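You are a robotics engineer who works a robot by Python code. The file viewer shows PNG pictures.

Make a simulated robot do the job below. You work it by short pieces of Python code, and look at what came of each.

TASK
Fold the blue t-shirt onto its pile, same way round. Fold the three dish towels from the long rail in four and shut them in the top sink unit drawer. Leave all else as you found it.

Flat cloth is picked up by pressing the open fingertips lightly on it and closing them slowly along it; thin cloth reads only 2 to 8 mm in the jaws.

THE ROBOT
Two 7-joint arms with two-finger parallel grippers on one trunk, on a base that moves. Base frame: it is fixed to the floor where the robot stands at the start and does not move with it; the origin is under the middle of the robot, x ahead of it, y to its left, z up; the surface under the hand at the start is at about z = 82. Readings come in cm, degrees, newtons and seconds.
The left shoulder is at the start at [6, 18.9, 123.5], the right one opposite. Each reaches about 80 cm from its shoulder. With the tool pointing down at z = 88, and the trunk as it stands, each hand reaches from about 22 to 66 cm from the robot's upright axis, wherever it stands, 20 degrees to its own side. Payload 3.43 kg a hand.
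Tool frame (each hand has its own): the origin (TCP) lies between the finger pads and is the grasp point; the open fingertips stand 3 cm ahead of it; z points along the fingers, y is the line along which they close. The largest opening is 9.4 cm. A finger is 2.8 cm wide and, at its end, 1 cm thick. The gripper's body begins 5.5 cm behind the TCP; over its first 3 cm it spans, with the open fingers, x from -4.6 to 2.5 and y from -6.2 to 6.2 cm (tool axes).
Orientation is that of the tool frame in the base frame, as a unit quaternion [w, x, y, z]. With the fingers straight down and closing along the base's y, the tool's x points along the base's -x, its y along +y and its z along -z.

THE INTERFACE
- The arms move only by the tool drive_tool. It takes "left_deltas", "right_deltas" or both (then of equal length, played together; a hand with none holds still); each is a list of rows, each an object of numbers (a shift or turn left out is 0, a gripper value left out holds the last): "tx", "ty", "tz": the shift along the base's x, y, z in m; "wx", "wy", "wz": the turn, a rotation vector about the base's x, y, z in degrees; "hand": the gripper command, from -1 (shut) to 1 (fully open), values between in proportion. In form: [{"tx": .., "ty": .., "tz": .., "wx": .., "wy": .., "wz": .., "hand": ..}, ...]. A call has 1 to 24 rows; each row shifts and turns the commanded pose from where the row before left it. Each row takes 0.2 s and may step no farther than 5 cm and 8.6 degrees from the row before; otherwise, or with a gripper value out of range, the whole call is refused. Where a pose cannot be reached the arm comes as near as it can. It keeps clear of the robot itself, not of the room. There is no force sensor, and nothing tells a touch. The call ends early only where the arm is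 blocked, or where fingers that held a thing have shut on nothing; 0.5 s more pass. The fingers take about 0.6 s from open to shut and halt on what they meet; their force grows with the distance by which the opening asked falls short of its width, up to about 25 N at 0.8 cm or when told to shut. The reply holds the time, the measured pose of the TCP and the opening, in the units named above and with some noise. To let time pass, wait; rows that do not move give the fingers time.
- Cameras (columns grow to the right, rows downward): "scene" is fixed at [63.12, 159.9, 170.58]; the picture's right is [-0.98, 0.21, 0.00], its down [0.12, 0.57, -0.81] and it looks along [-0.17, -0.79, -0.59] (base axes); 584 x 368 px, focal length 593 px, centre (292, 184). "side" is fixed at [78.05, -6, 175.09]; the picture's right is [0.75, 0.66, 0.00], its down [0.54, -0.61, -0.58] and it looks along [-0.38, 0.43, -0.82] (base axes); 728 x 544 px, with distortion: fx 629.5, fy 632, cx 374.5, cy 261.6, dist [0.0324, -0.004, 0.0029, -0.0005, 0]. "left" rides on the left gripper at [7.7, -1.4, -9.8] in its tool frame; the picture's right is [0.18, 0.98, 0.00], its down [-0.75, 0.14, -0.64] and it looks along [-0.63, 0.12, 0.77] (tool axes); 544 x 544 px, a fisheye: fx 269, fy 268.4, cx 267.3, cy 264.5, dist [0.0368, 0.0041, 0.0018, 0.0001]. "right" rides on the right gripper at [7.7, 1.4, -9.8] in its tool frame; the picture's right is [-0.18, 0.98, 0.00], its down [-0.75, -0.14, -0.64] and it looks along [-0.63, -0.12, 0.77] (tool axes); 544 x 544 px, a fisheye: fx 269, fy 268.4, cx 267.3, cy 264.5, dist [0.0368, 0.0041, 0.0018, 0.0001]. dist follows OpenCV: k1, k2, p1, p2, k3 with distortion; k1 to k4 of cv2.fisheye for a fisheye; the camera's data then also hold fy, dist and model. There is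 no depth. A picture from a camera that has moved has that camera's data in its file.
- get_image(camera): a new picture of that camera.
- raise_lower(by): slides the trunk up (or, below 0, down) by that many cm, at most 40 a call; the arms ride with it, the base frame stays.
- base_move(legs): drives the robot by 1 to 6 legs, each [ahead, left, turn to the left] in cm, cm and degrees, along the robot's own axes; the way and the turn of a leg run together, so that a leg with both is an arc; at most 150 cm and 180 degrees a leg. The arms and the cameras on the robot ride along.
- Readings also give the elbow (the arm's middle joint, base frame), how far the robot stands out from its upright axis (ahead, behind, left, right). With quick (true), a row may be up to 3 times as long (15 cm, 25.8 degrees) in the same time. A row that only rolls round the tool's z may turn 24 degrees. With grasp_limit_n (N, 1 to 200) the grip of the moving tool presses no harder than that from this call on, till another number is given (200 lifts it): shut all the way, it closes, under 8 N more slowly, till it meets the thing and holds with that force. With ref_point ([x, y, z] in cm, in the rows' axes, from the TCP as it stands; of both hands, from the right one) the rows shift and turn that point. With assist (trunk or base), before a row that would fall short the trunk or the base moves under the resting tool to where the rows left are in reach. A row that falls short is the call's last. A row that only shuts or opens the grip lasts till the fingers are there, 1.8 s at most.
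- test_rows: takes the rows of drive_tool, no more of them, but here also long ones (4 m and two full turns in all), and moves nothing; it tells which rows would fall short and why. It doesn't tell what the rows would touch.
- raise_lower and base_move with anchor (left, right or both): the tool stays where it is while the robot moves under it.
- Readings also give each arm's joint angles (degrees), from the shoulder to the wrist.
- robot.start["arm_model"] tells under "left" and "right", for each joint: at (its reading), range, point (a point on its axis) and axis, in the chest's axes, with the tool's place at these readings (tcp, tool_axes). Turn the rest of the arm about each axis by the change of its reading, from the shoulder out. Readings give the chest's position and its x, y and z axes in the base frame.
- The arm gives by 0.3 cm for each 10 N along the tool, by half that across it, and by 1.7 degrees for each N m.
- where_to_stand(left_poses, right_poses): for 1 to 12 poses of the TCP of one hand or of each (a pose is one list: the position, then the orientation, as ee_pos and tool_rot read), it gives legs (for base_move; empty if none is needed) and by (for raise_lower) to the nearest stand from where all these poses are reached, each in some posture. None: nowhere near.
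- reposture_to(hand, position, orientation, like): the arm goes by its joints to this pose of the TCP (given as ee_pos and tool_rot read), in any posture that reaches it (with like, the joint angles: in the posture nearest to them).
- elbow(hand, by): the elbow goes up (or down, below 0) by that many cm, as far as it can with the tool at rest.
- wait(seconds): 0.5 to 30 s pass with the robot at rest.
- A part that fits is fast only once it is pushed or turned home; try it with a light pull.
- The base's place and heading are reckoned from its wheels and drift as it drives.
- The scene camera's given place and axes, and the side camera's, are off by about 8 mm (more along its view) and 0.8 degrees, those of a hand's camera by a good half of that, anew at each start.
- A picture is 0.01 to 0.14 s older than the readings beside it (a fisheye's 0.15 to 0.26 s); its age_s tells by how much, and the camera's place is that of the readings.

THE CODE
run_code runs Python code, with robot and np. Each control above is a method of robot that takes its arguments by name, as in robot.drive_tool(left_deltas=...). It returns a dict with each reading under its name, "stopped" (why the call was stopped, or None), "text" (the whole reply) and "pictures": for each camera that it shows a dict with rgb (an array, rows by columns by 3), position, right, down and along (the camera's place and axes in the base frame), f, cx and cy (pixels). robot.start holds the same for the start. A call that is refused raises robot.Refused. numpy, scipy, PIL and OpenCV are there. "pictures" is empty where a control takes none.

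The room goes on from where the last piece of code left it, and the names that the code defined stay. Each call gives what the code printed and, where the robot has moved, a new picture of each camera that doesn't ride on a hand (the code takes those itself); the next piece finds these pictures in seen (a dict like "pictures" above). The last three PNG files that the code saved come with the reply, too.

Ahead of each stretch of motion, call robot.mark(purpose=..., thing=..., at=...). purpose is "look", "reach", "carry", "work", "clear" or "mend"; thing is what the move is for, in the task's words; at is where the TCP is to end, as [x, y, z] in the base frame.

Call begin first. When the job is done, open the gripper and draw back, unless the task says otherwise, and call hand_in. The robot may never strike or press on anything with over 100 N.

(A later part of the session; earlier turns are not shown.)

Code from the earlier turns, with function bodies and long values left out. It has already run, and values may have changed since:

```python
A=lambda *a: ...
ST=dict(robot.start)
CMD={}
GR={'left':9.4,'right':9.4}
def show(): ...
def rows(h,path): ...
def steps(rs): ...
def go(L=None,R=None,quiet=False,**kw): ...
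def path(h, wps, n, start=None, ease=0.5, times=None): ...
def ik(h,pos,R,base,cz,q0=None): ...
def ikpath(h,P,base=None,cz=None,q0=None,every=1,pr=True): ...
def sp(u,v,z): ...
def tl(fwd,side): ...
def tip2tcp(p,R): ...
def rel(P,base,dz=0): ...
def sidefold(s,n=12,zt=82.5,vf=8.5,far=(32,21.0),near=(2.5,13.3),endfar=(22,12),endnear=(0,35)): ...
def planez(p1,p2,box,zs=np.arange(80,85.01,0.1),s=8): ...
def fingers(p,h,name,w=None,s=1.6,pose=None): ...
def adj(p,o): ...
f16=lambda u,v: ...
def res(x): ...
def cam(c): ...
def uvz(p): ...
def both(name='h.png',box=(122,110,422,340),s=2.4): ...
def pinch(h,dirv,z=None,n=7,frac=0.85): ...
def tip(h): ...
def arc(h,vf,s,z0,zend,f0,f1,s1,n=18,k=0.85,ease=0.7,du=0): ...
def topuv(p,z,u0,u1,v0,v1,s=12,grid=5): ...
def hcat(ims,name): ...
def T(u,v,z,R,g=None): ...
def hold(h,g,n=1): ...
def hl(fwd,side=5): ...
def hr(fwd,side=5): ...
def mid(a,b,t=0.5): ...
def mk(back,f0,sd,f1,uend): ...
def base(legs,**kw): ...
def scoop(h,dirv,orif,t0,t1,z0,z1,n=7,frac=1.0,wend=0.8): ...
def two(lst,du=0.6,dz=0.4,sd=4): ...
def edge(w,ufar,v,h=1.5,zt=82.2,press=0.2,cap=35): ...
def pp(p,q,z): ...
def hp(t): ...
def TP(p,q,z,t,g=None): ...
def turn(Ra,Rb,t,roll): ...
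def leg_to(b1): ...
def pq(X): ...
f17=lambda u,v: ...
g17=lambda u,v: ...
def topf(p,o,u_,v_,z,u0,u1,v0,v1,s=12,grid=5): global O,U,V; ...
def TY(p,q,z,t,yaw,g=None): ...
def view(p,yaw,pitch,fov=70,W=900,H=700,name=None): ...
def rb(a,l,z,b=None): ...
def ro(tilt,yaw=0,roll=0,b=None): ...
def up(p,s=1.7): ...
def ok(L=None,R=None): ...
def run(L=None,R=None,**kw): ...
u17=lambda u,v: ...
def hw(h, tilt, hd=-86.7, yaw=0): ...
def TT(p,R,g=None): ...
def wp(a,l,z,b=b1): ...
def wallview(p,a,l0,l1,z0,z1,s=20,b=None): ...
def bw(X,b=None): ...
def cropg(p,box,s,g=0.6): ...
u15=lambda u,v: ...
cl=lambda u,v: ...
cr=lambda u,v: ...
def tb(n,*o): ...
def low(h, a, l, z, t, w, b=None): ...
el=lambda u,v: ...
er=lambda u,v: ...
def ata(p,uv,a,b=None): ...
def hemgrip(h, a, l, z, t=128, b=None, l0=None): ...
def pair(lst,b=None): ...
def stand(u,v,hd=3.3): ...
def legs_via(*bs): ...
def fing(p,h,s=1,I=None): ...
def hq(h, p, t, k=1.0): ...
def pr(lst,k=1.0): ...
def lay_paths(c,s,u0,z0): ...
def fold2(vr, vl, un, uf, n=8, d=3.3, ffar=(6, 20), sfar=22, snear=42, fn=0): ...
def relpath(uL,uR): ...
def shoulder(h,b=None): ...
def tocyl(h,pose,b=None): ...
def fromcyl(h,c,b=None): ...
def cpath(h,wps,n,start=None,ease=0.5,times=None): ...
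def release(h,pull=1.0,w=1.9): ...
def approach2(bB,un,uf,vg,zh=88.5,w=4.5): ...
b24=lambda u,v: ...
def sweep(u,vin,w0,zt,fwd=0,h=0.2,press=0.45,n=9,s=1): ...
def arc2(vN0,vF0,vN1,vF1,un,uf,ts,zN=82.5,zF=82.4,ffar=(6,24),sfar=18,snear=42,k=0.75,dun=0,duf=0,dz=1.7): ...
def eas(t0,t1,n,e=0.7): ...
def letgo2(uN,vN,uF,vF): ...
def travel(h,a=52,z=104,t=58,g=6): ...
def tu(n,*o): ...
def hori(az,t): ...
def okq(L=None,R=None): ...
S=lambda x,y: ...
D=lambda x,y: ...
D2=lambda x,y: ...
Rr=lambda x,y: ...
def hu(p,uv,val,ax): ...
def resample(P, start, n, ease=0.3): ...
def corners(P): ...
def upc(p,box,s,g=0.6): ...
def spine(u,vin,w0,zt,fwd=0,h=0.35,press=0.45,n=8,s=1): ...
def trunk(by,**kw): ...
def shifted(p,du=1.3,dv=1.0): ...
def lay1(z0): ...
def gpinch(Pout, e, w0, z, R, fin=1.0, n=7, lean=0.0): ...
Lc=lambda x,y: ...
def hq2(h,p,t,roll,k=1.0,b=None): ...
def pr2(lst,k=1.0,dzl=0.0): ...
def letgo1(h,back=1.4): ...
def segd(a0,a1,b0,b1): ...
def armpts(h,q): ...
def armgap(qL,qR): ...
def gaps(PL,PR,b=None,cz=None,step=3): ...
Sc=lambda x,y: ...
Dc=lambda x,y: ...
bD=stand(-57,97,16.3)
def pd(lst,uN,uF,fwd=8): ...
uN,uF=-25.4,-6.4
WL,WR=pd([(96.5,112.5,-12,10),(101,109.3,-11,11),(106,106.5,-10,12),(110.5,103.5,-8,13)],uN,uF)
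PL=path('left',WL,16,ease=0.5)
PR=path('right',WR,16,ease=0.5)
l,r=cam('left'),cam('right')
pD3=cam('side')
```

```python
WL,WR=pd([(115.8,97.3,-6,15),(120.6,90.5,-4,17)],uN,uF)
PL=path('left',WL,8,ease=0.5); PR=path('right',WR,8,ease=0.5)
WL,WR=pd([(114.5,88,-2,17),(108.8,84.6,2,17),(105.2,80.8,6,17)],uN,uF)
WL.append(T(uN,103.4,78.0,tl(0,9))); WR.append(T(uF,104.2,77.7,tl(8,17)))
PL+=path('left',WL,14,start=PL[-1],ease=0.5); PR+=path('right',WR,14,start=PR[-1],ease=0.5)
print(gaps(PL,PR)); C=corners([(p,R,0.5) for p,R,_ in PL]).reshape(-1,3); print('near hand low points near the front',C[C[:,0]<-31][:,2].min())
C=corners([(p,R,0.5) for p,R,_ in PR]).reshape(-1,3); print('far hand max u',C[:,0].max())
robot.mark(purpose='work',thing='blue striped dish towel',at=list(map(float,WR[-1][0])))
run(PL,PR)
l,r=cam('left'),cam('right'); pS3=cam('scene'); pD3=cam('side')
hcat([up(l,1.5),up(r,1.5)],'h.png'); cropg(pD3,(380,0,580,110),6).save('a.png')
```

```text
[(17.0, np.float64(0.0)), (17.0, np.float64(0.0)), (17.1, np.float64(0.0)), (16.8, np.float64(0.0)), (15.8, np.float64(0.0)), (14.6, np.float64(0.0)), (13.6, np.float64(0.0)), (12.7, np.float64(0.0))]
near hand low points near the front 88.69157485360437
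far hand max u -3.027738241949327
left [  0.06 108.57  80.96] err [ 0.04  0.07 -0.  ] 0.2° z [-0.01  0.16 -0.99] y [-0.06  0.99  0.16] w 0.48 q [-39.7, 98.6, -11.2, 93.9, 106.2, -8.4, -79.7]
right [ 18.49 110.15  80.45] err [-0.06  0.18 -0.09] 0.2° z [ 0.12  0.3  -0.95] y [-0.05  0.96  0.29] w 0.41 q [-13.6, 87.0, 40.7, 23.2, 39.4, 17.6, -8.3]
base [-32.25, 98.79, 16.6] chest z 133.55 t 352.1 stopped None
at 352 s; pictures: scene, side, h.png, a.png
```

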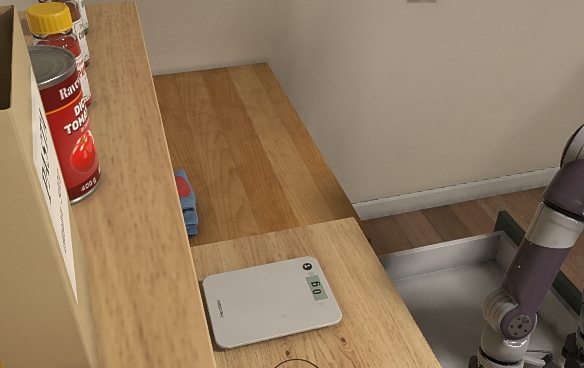

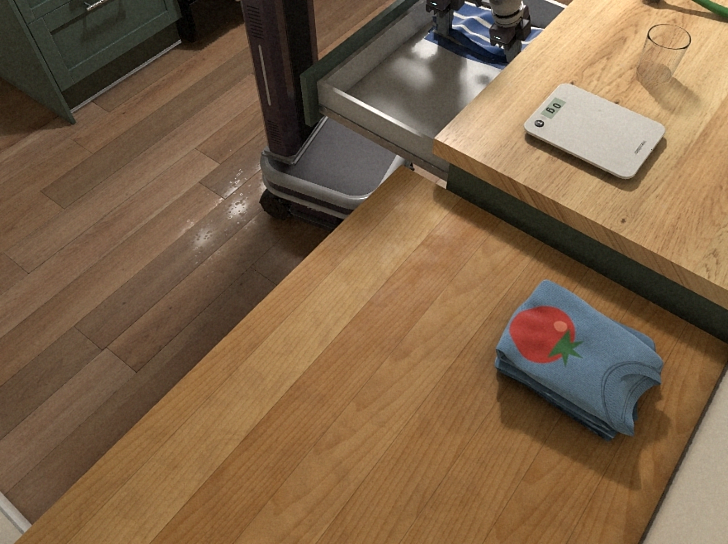

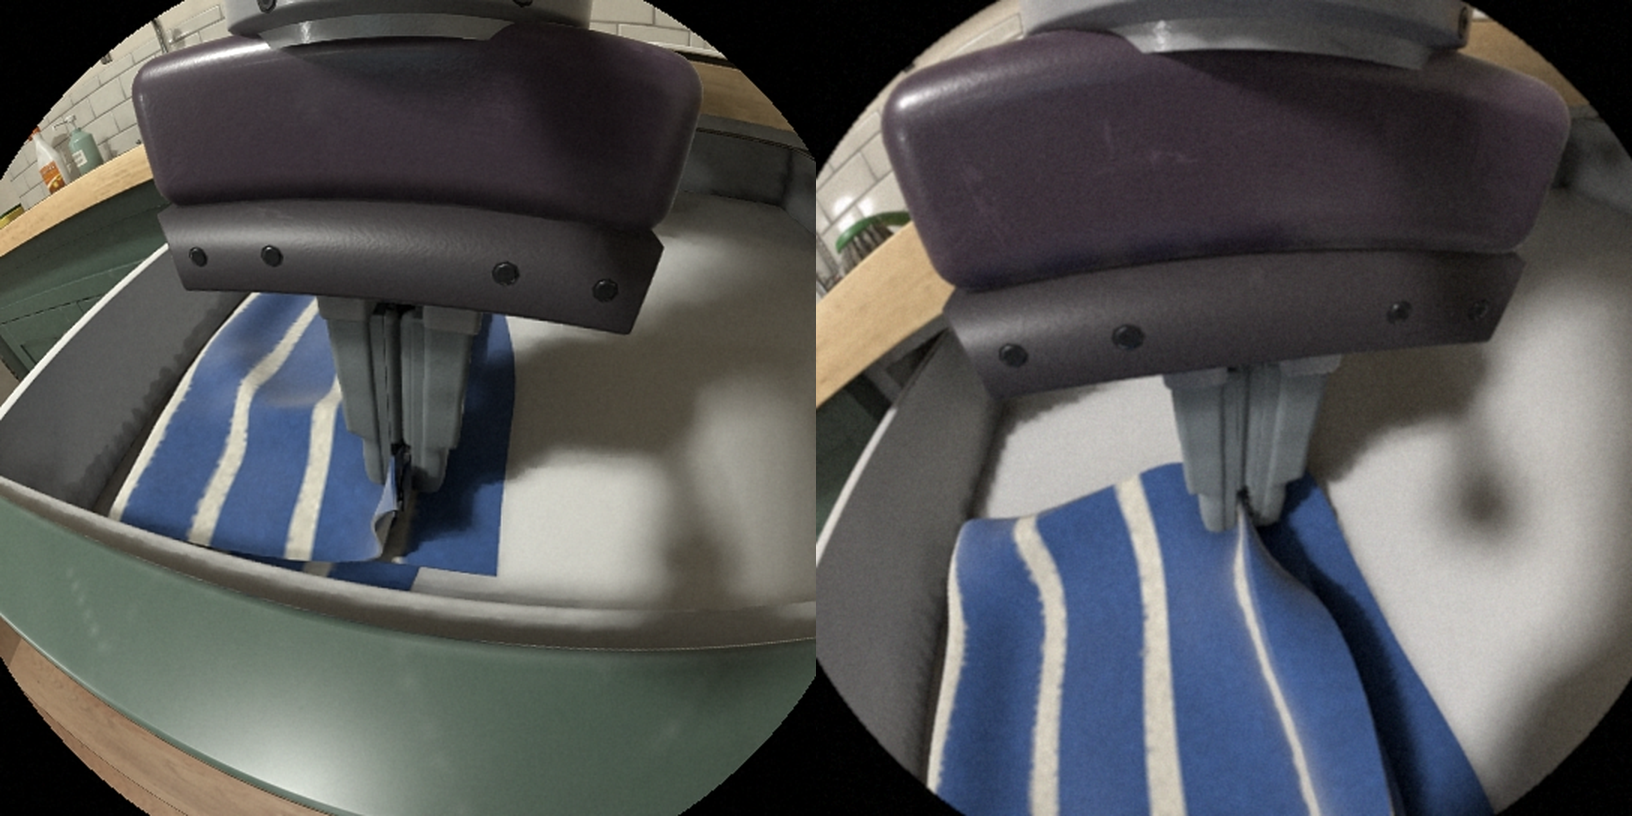

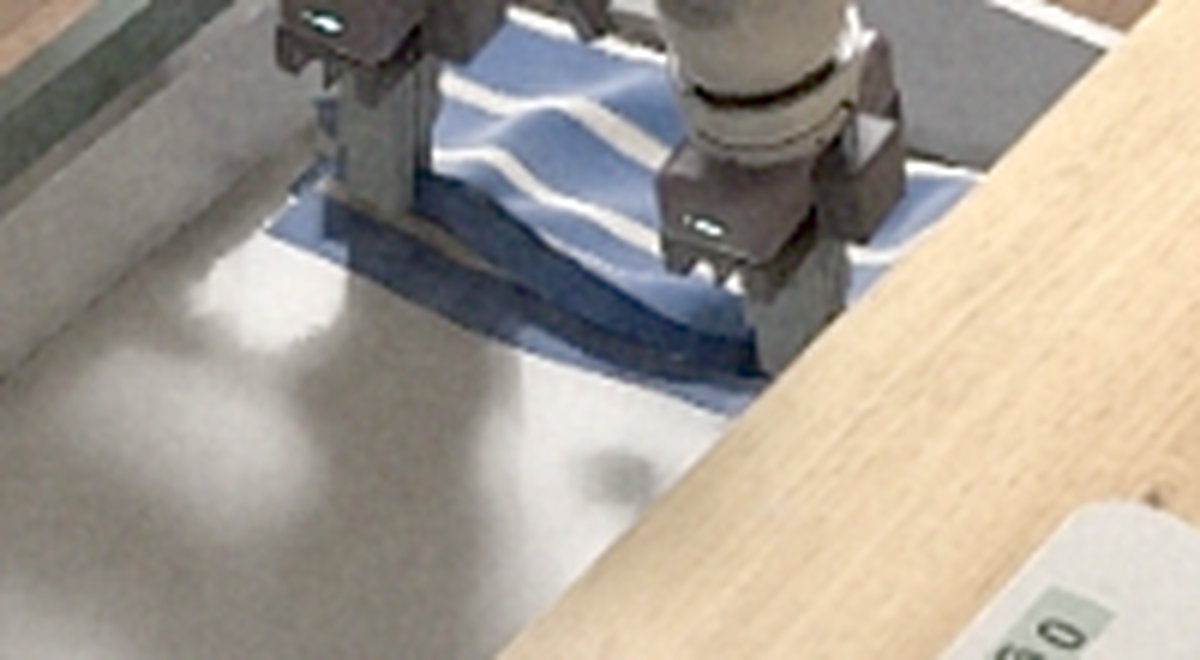

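```python
def letgo3(u,v,z,fwd,s,s_end,v_end,z_end=93):
    P=[T(u,v,z-0.6,tl(fwd,s)),T(u,v-0.5,z-0.6,tl(fwd,s),1.6),T(u,v-1.2,z-0.4,tl(fwd,s),3.0),T(u,v-1.8,z+0.6,tl(fwd,s),3.8),T(u,v-2.2,z+3,tl(fwd,s),4.0)]
    return P+path('left',[T(u,v_end,z_end,tl(fwd,s_end),4.5)],7,start=P[-1],ease=0.3)
PL=letgo3(uN,103.4,78.0,0,9,2,104); PR=letgo3(uF,104.2,77.7,8,17,10,101)
print(gaps(PL,PR,step=2))
robot.mark(purpose='clear',thing='blue striped dish towel',at=list(map(float,PR[-1][0])))
run(PL,PR)
l,r=cam('left'),cam('right'); pS3=cam('scene'); pD3=cam('side')
hcat([up(l,1.5),up(r,1.5)],'h.png')
hcat([topuv(l,77.5,-36,4,90,126,s=16),topuv(r,77.5,-36,4,90,126,s=16),topuv(pD3,77.5,-36,4,90,126,s=16)],'a.png')
```

```text
[(9.1, np.float64(0.0)), (9.0, np.float64(0.0)), (8.7, np.float64(0.0)), (9.3, np.float64(0.0)), (10.5, np.float64(0.0)), (11.9, np.float64(0.0))]
left [  0.01 109.56  95.99] err [ 0.05  0.1  -0.01] 0.1° z [-0.    0.03 -1.  ] y [-0.06  1.    0.03] w 4.59 q [-34.2, 62.4, 5.6, 112.9, 81.8, -1.8, -61.0]
right [ 18.71 107.19  95.92] err [ 0.    0.06 -0.01] 0.2° z [ 0.13  0.18 -0.98] y [-0.06  0.98  0.17] w 4.45 q [-12.9, 48.1, 49.2, 56.4, 19.8, 15.4, 8.3]
base [-32.25, 98.79, 16.6] chest z 133.55 t 355.2 stopped None
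at 355 s; pictures: scene, side, h.png, a.png
```

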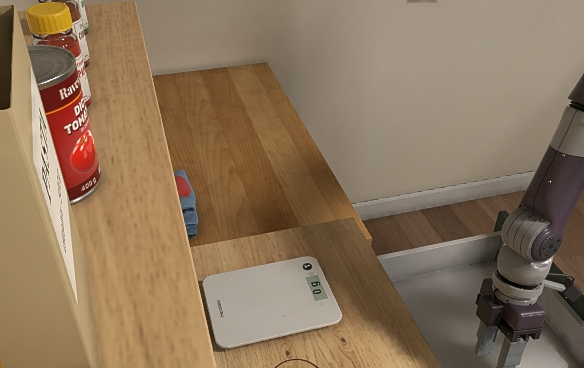

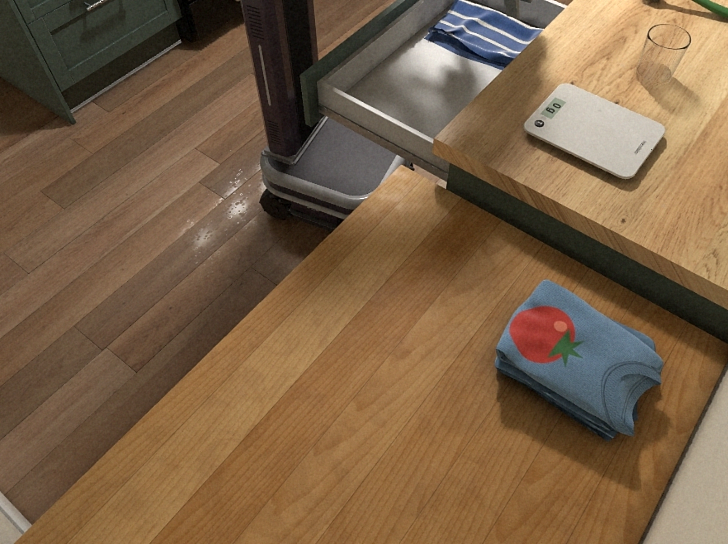

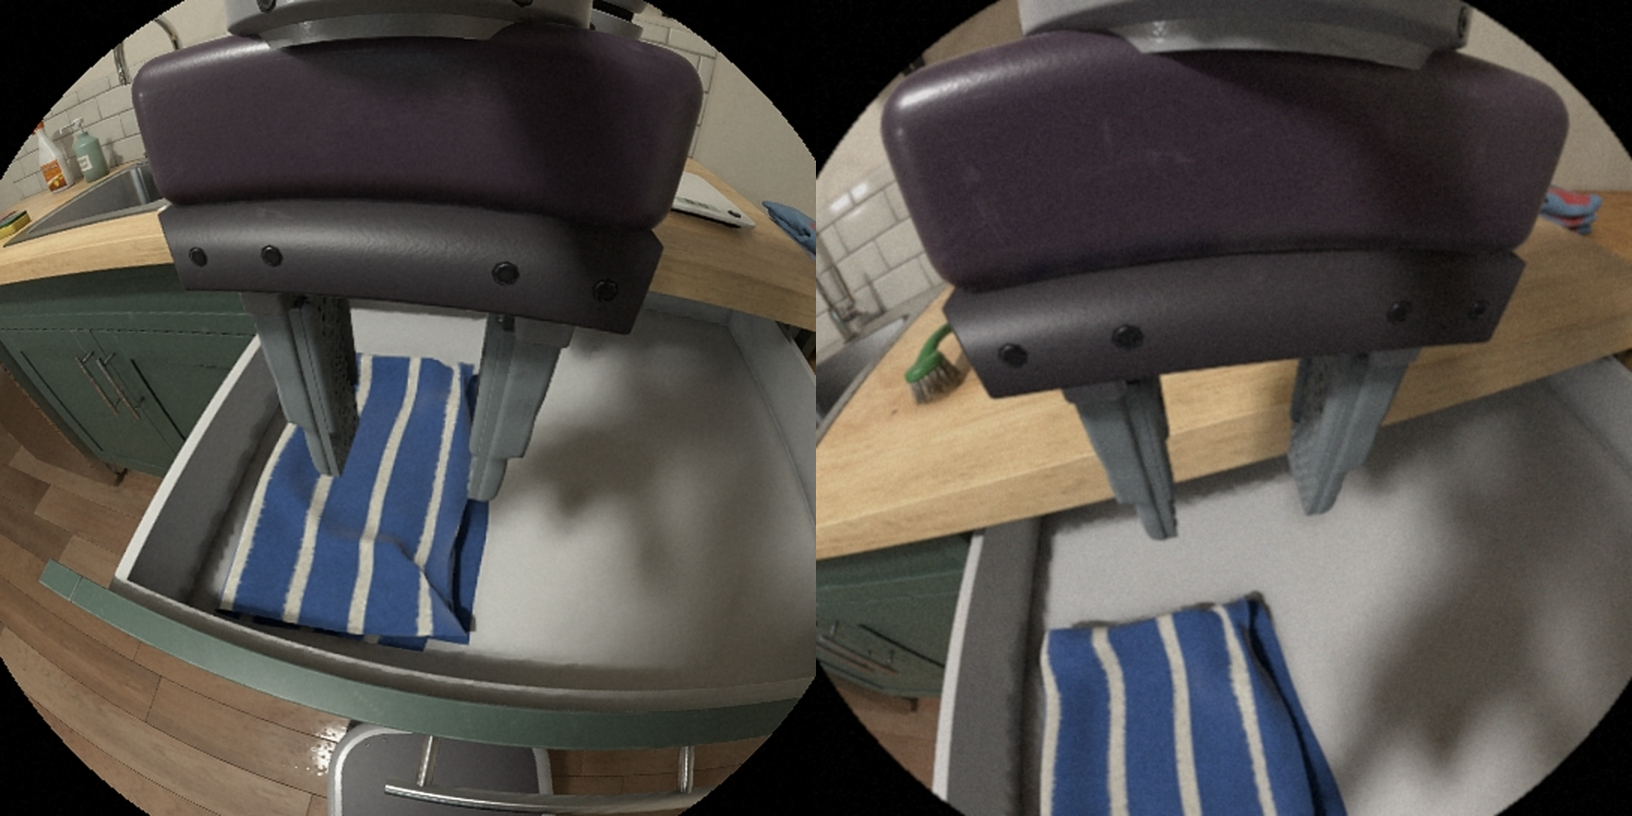

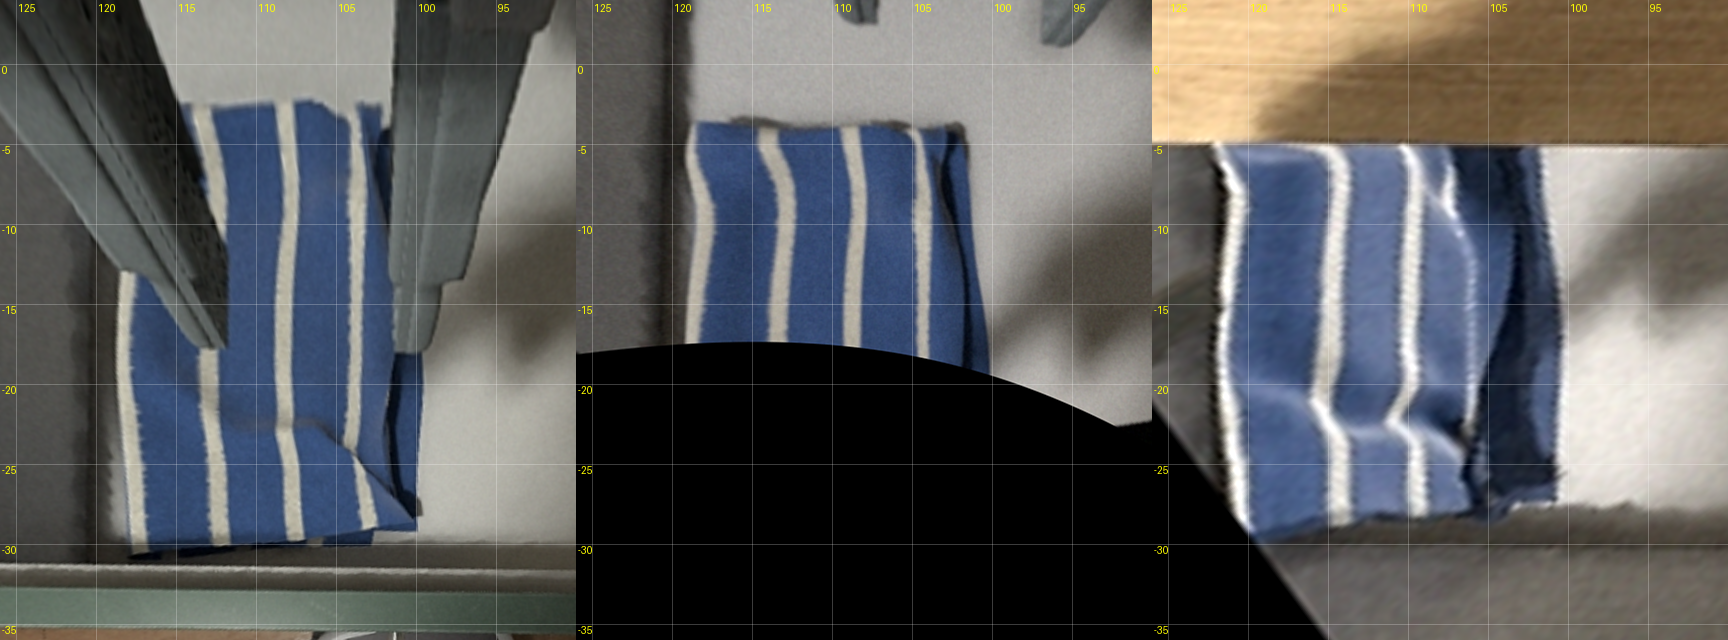

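```python
print(armgap([-39.7,98.6,-11.2,93.9,106.2,-8.4,-79.7],[-13.6,87.0,40.7,23.2,39.4,17.6,-8.3]))
def topre(h,z=108,a=61,t=118,n=24,verbose=True):
    hd=ST['robot x, y, heading'][2]; s=1 if h=='left' else -1
    W=TT(rb(a,14*s,z),hw(h,t,hd),4.5); st=(CMD[h][0],CMD[h][1],GR[h])
    c0=tocyl(h,st); c1=tocyl(h,W); res=[]
    for k1,k2,dz in ((0.12,0.5,6),(0.2,0.55,6),(0.08,0.45,8),(0.12,0.5,10),(0.25,0.6,3),(0.05,0.4,3),(0.15,0.7,8)):
        ca=c0+(c1-c0)*k1; ca[4]=0; ca[2]=c0[2]+dz*0.4; cb=c0+(c1-c0)*k2; cb[4]=0; cb[2]+=dz
        P=resample(cpath(h,[(*fromcyl(h,ca),4.5),(*fromcyl(h,cb),4.5),W],200,ease=0),st,n,0.15)
        good=okq(P) if h=='left' else okq(None,P)
        C=corners(P).reshape(-1,3)
        if verbose: print(h,k1,k2,dz,good,np.round(steps(rows(h,P)),1),'min z',C[:,2].min().round(1),'over worktop',C[C[:,0]>-1][:,2].min().round(1) if (C[:,0]>-1).any() else None)
        if good: return P
PL=topre('left'); PR=topre('right')
if PL and PR: print(ok(PL,PR),gaps(PL,PR))
```

```text
(np.float64(8.7), 4, 3)
left 0.12 0.5 6 True [2.  7.6] min z 94.0 over worktop 100.7
right 0.12 0.5 6 True [1.7 7.7] min z 93.4 over worktop 96.7
True [(13.8, np.float64(0.0)), (15.7, np.float64(0.0)), (13.5, np.float64(0.0)), (12.6, np.float64(0.0)), (13.7, np.float64(0.0)), (16.8, np.float64(0.0)), (20.8, np.float64(0.0)), (25.1, np.float64(0.0))]
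at 355 s; pictures: scene, side
```

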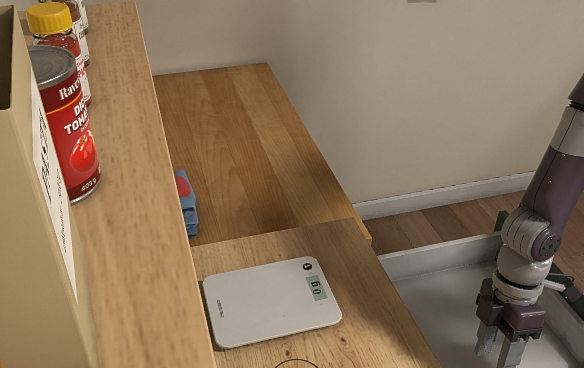

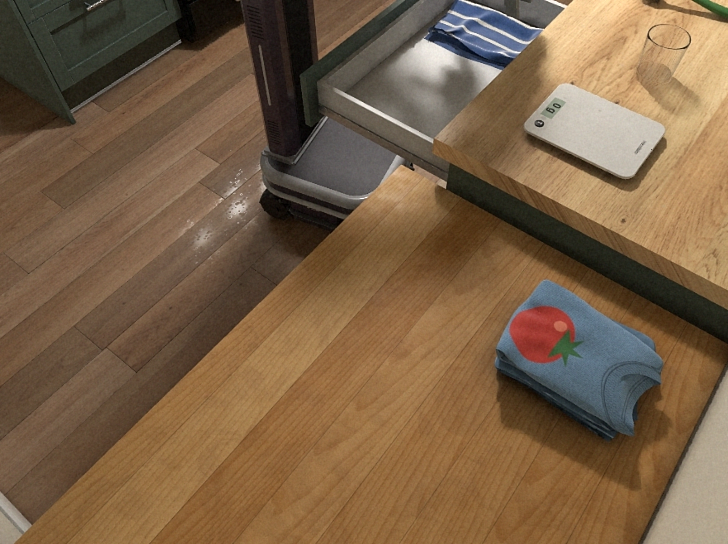

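```python
b1=A(-44.0,40.1,-86.7)
robot.mark(purpose='reach',thing='green checked dish towel',at=list(map(float,rb(58,-14,97,b1))))
r_=run(PL,PR)
assert not r_['stopped']
base(legs_via(stand(-72,72,-40),b1))
trunk(-10)
l,r=cam('left'),cam('right')
hcat([up(l,1.5),up(r,1.5)],'h.png')
hcat([wallview(l,69,-25,25,92,135,16,b1),wallview(r,69,-25,25,92,135,16,b1)],'a.png')
print(bw(tip('left')),bw(tip('right')))
```

```text
left [ 19.64 129.07 106.57] err [-0.03  0.19 -0.02] 0.3° z [0.85 0.25 0.47] y [-0.45 -0.13  0.88] w 4.59 q [-8.2, 84.4, 40.6, 46.6, 7.5, -109.9, -91.2]
right [ 27.63 102.18 106.54] err [-0.04  0.14 -0.05] 0.1° z [0.85 0.25 0.47] y [ 0.45  0.13 -0.88] w 4.45 q [-8.0, 80.3, 60.9, 21.8, 7.2, -101.4, -92.4]
base [-32.25, 98.79, 16.6] chest z 133.68 t 361.0 stopped None
left [-27.45 -17.11 106.51] err [0. 0. 0.] 0.0° z [ 0.04 -0.88  0.47] y [-0.02  0.47  0.88] w 4.59 q [-8.3, 84.3, 40.7, 46.6, 7.5, -109.7, -91.2]
right [-55.43 -18.47 106.49] err [0. 0. 0.] 0.0° z [ 0.04 -0.88  0.47] y [ 0.02 -0.47 -0.88] w 4.45 q [-8.0, 80.2, 60.8, 21.9, 7.2, -101.3, -92.4]
base [-44.05, 40.24, -87.1] chest z 133.66 t 366.5 stopped None
left [-27.44 -17.02  96.65] err [0. 0. 0.] 0.0° z [ 0.04 -0.88  0.47] y [-0.02  0.47  0.88] w 4.59 q [-8.3, 85.8, 39.0, 46.9, 7.5, -109.8, -91.2]
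right [-55.37 -18.38  96.58] err [0. 0. 0.] 0.0° z [ 0.04 -0.88  0.47] y [ 0.02 -0.47 -0.88] w 4.45 q [-8.0, 81.9, 59.2, 21.9, 7.2, -101.3, -92.4]
base [-44.05, 40.23, -87.1] chest z 124.14 t 368.3 stopped None
[60.6 13.2 98.1] [ 60.4 -14.7  98. ]
at 368 s; pictures: scene, side, h.png, a.png
```

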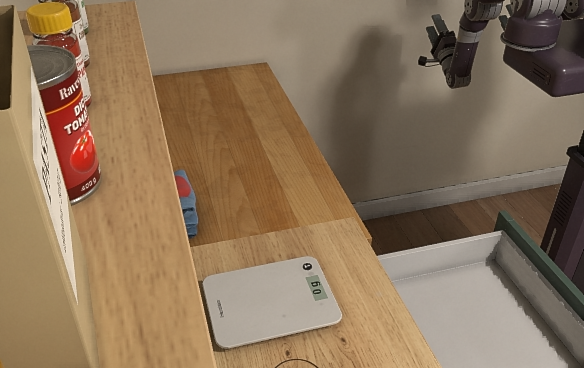

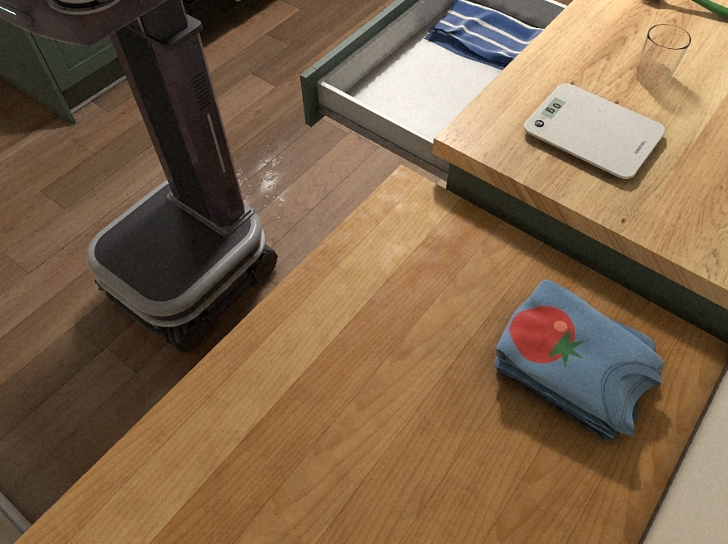

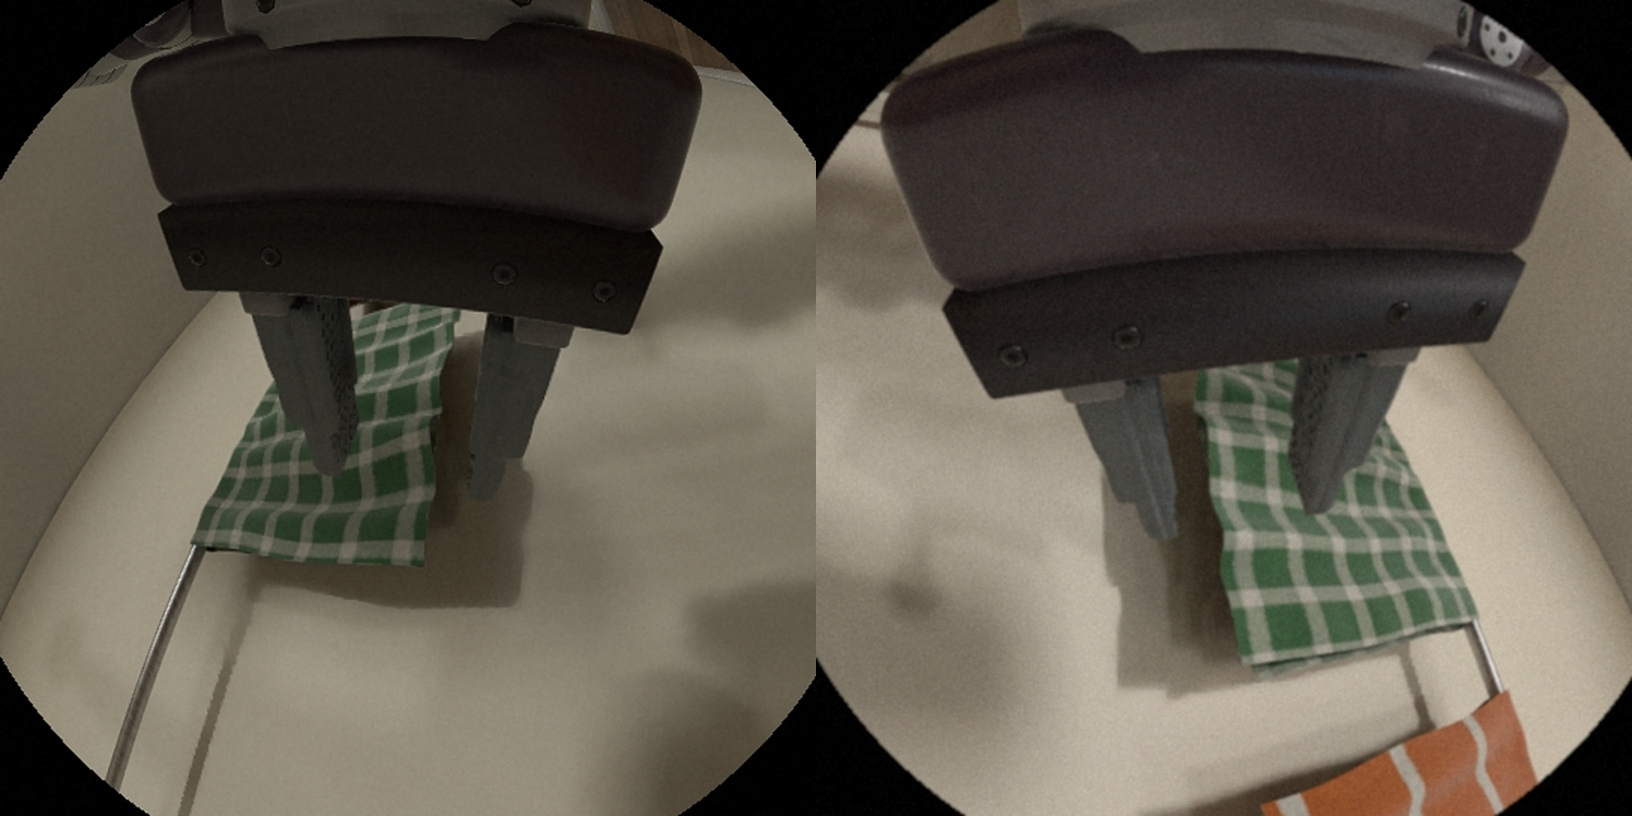

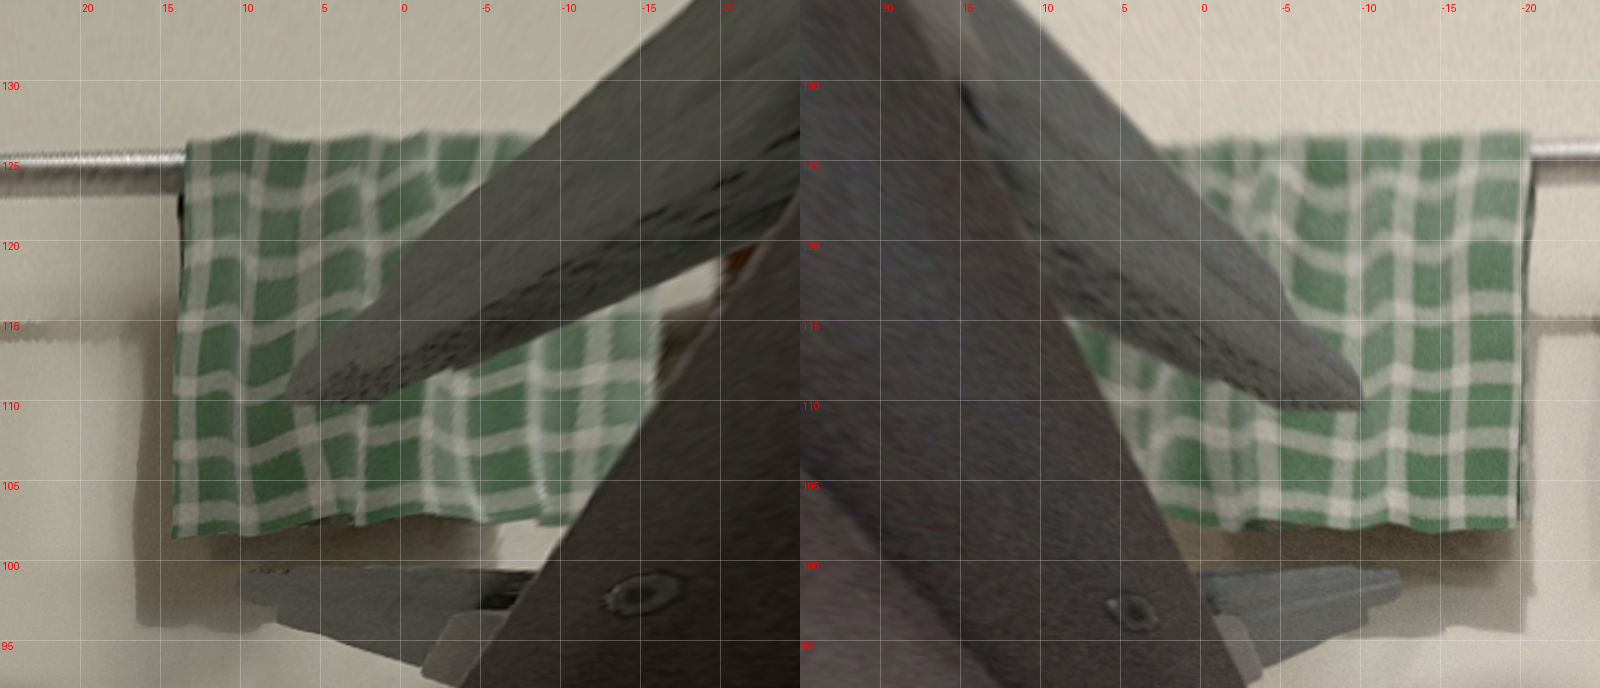

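```python
l0,r0=l,r
robot.mark(purpose='reach',thing='green checked dish towel',at=list(map(float,rb(62,-18,97,b1))))
base([[3.8,-3.0,0.3]])
l,r=cam('left'),cam('right')
hcat([upc(l0,(200,270,340,410),5,0.55),upc(l,(200,270,340,410),5,0.55)],'a.png')
hcat([upc(r0,(230,330,370,470),5,0.55),upc(r,(230,330,370,470),5,0.55)],'b.png')
print(bw(tip('left')),bw(tip('right')))
```

```text
left [-30.07 -20.86  96.6 ] err [0. 0. 0.] 0.0° z [ 0.04 -0.88  0.47] y [-0.02  0.47  0.88] w 4.59 q [-8.3, 85.9, 39.0, 46.8, 7.6, -109.8, -91.1]
right [-58.06 -22.26  96.57] err [0. 0. 0.] 0.0° z [ 0.04 -0.88  0.47] y [ 0.02 -0.47 -0.88] w 4.45 q [-8.0, 81.7, 59.4, 22.0, 7.2, -101.5, -92.3]
base [-46.73, 36.49, -87.1] chest z 124.13 t 369.8 stopped None
[64.3 10.4 98. ] [ 64.1 -17.6  98. ]
at 370 s; pictures: scene, side, a.png, b.png
```

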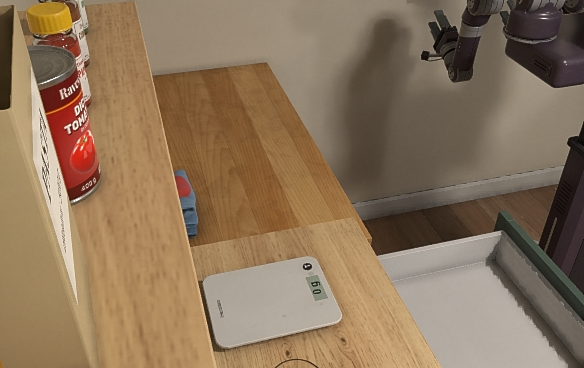

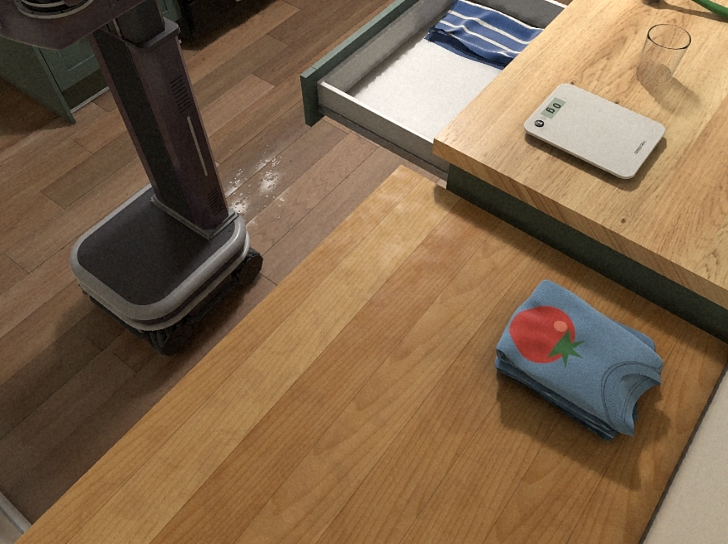

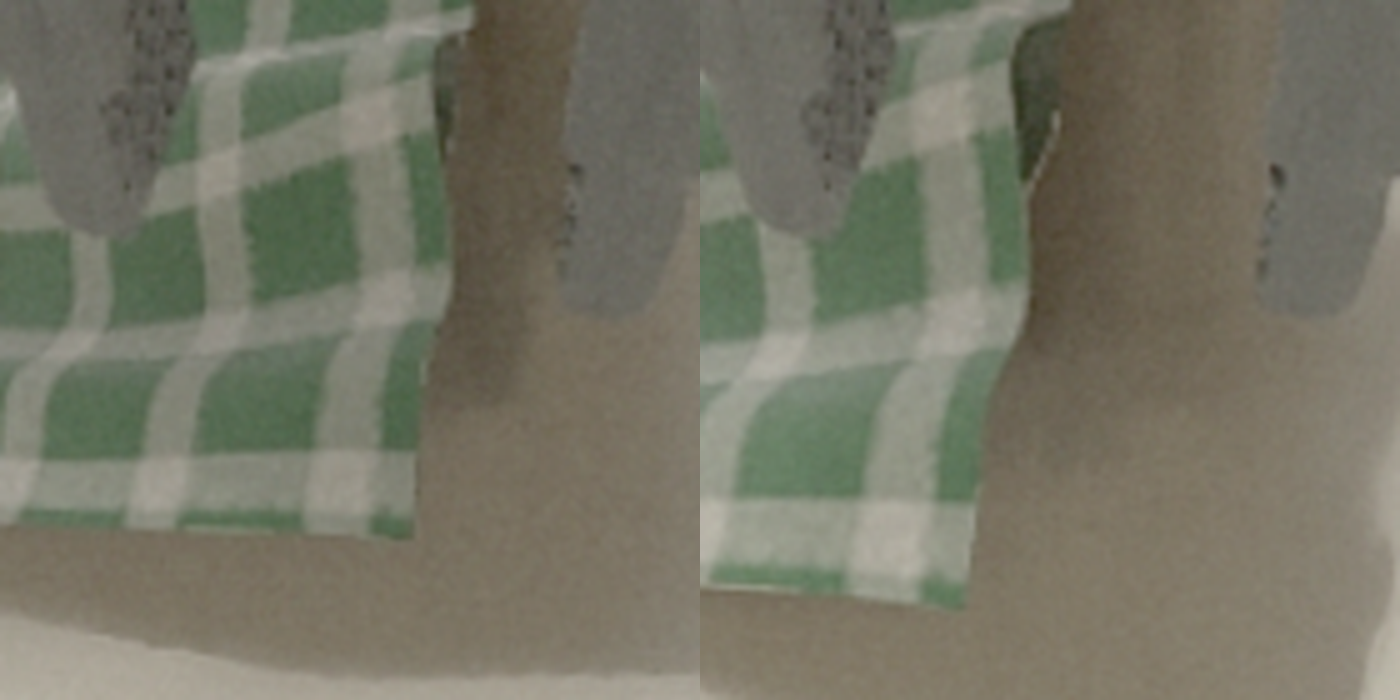

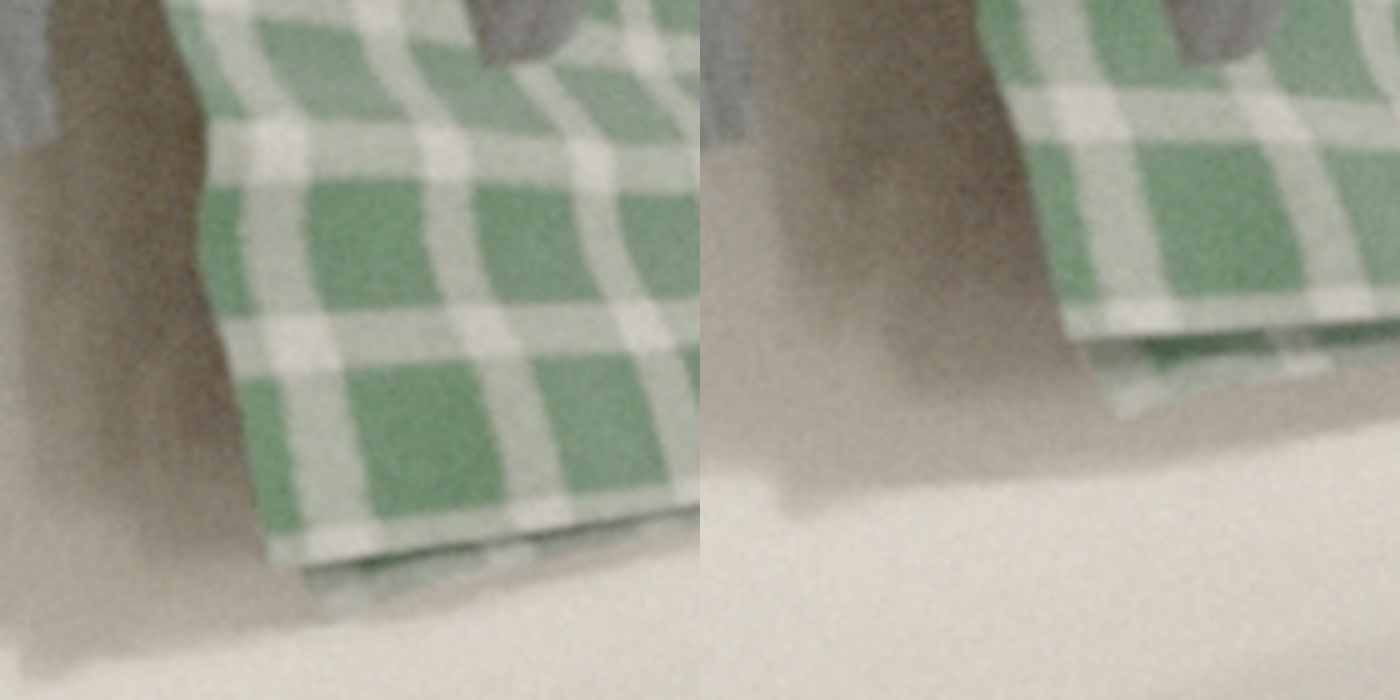

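```python
def UC(box,s,off=0): return lambda x,y:(543-(box[0]+(x-off+.5)/s-.5),543-(box[1]+(y+.5)/s-.5))
La,Lb=UC((200,270),5),UC((200,270),5,700); Ra,Rb=UC((230,330),5),UC((230,330),5,700)
tb('L corner',(l0,La(412,540)),(l,Lb(965,608))); tb('R corner',(r0,Ra(272,567)),(r,Rb(1067,338))); tb('R back corner',(r0,Ra(325,618)),(r,Rb(1120,417)))
tb('R x1',(r0,Ra(300,343)),(r,Rb(1102,113)))
print(ata(l,Lb(965,608),71),ata(l,Lb(955,318),71),ata(r,Rb(1067,338),71))
l1,r1=l,r
WL=low('left',70.8,10.4,99.3,128,4.5); WR=low('right',70.8,-17.2,99.6,128,4.5)
robot.mark(purpose='reach',thing='green checked dish towel',at=list(map(float,WR[0])))
run(path('left',[WL],7),path('right',[WR],7))
l,r=cam('left'),cam('right')
hcat([upc(l,(180,250,360,430),4.4,0.55),upc(r,(190,290,370,470),4.4,0.55)],'a.png')
```

```text
L corner [ 70.9  13.5 102.4] [0.09, 0.09]
R corner [ 69.8 -19.7 102.5] [0.07, 0.07]
R back corner [ 71.4 -20.6 104.4] [0.1, 0.1]
R x1 [ 69.4 -16.  103.8] [0.2, 0.2]
[ 71.   13.4 102.6] [ 71.    8.  104.3] [ 71.  -19.4 103.5]
left [-29.76 -26.23  99.14] err [-0.    0.01 -0.09] 0.2° z [ 0.04 -0.79  0.61] y [-0.03  0.61  0.79] w 4.59 q [-7.0, 98.2, 25.8, 31.3, 5.8, -103.3, -93.1]
right [-57.24 -27.87  99.54] err [ 0.07 -0.04  0.01] 0.2° z [ 0.05 -0.79  0.62] y [ 0.04 -0.62 -0.79] w 4.45 q [-7.1, 96.9, 37.4, 14.3, 5.4, -97.1, -93.5]
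base [-46.73, 36.5, -87.1] chest z 123.82 t 371.7 stopped None
at 372 s; pictures: scene, side, a.png
```

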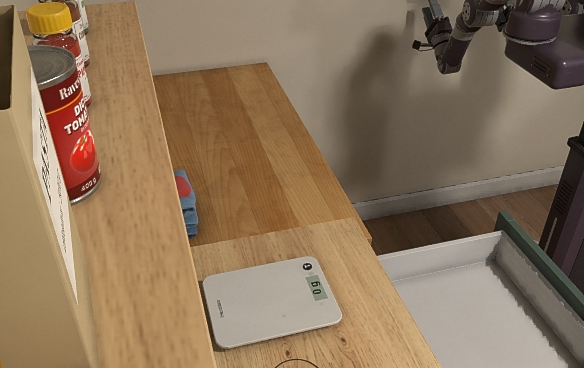

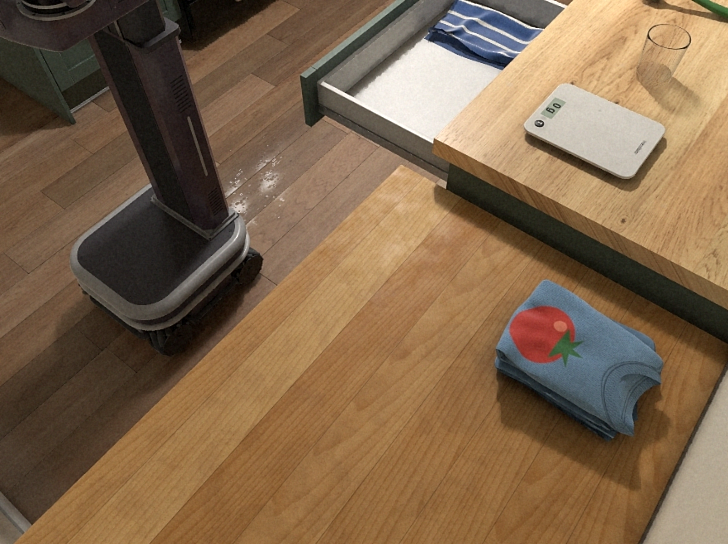

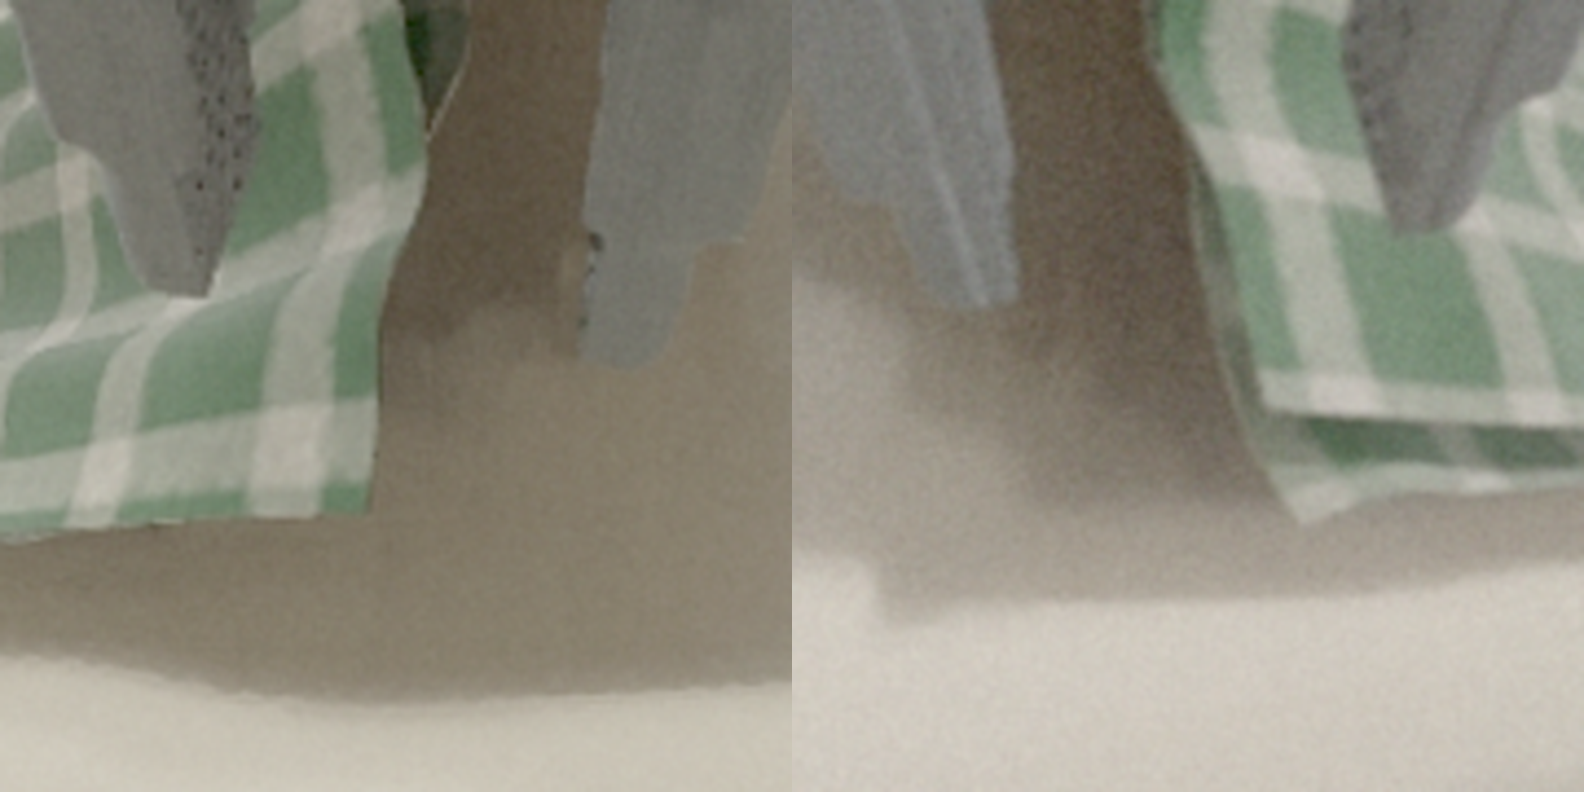

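```python
Lc=UC((180,250),4.4); Rc=UC((190,290),4.4,792)
tb('L corner',(l0,La(412,540)),(l1,Lb(965,608)),(l,Lc(368,513)))
tb('L corner (arm)',(l1,Lb(965,608)),(l,Lc(368,513)))
tb('L x0',(l0,La(340,483)),(l1,Lb(892,535)),(l,Lc(290,445)))
tb('L x1',(l0,La(385,295)),(l1,Lb(955,318)),(l,Lc(350,222)))
tb('L back hem bit',(l1,Lb(1057,118)),(l,Lc(466,45)))
tb('R corner',(r0,Ra(272,567)),(r1,Rb(1067,338)),(r,Rc(1265,410)))
tb('R corner (arm)',(r1,Rb(1067,338)),(r,Rc(1265,410)))
tb('R x1',(r0,Ra(300,343)),(r1,Rb(1102,113)),(r,Rc(1275,165)))
tb('R back',(r0,Ra(325,618)),(r1,Rb(1120,417)),(r,Rc(1300,522)))
tb('R back (arm)',(r1,Rb(1120,417)),(r,Rc(1300,522)))
hcat([upc(l,(60,180,400,480),2.4,0.55),upc(r,(150,230,490,530),2.4,0.55)],'a.png')
```

```text
L corner [ 72.   13.1 103.1] [0.09, 0.15, 0.1]
L corner (arm) [ 72.5  12.8 103.7] [0.1, 0.1]
L x0 [ 71.8  11.9 104.9] [0.1, 0.13, 0.11]
L x1 [ 71.7   7.6 104.8] [0.08, 0.11, 0.04]
L back hem bit [ 74.7   0.2 105.9] [0.06, 0.06]
R corner [ 70.7 -19.5 103.1] [0.08, 0.15, 0.08]
R corner (arm) [ 71.6 -19.2 104. ] [0.01, 0.01]
R x1 [ 70.8 -15.4 104.7] [0.18, 0.35, 0.17]
R back [ 72.5 -20.5 105.1] [0.11, 0.17, 0.07]
R back (arm) [ 73.6 -20.2 106.2] [0.02, 0.02]
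at 372 s; pictures: a.png
```

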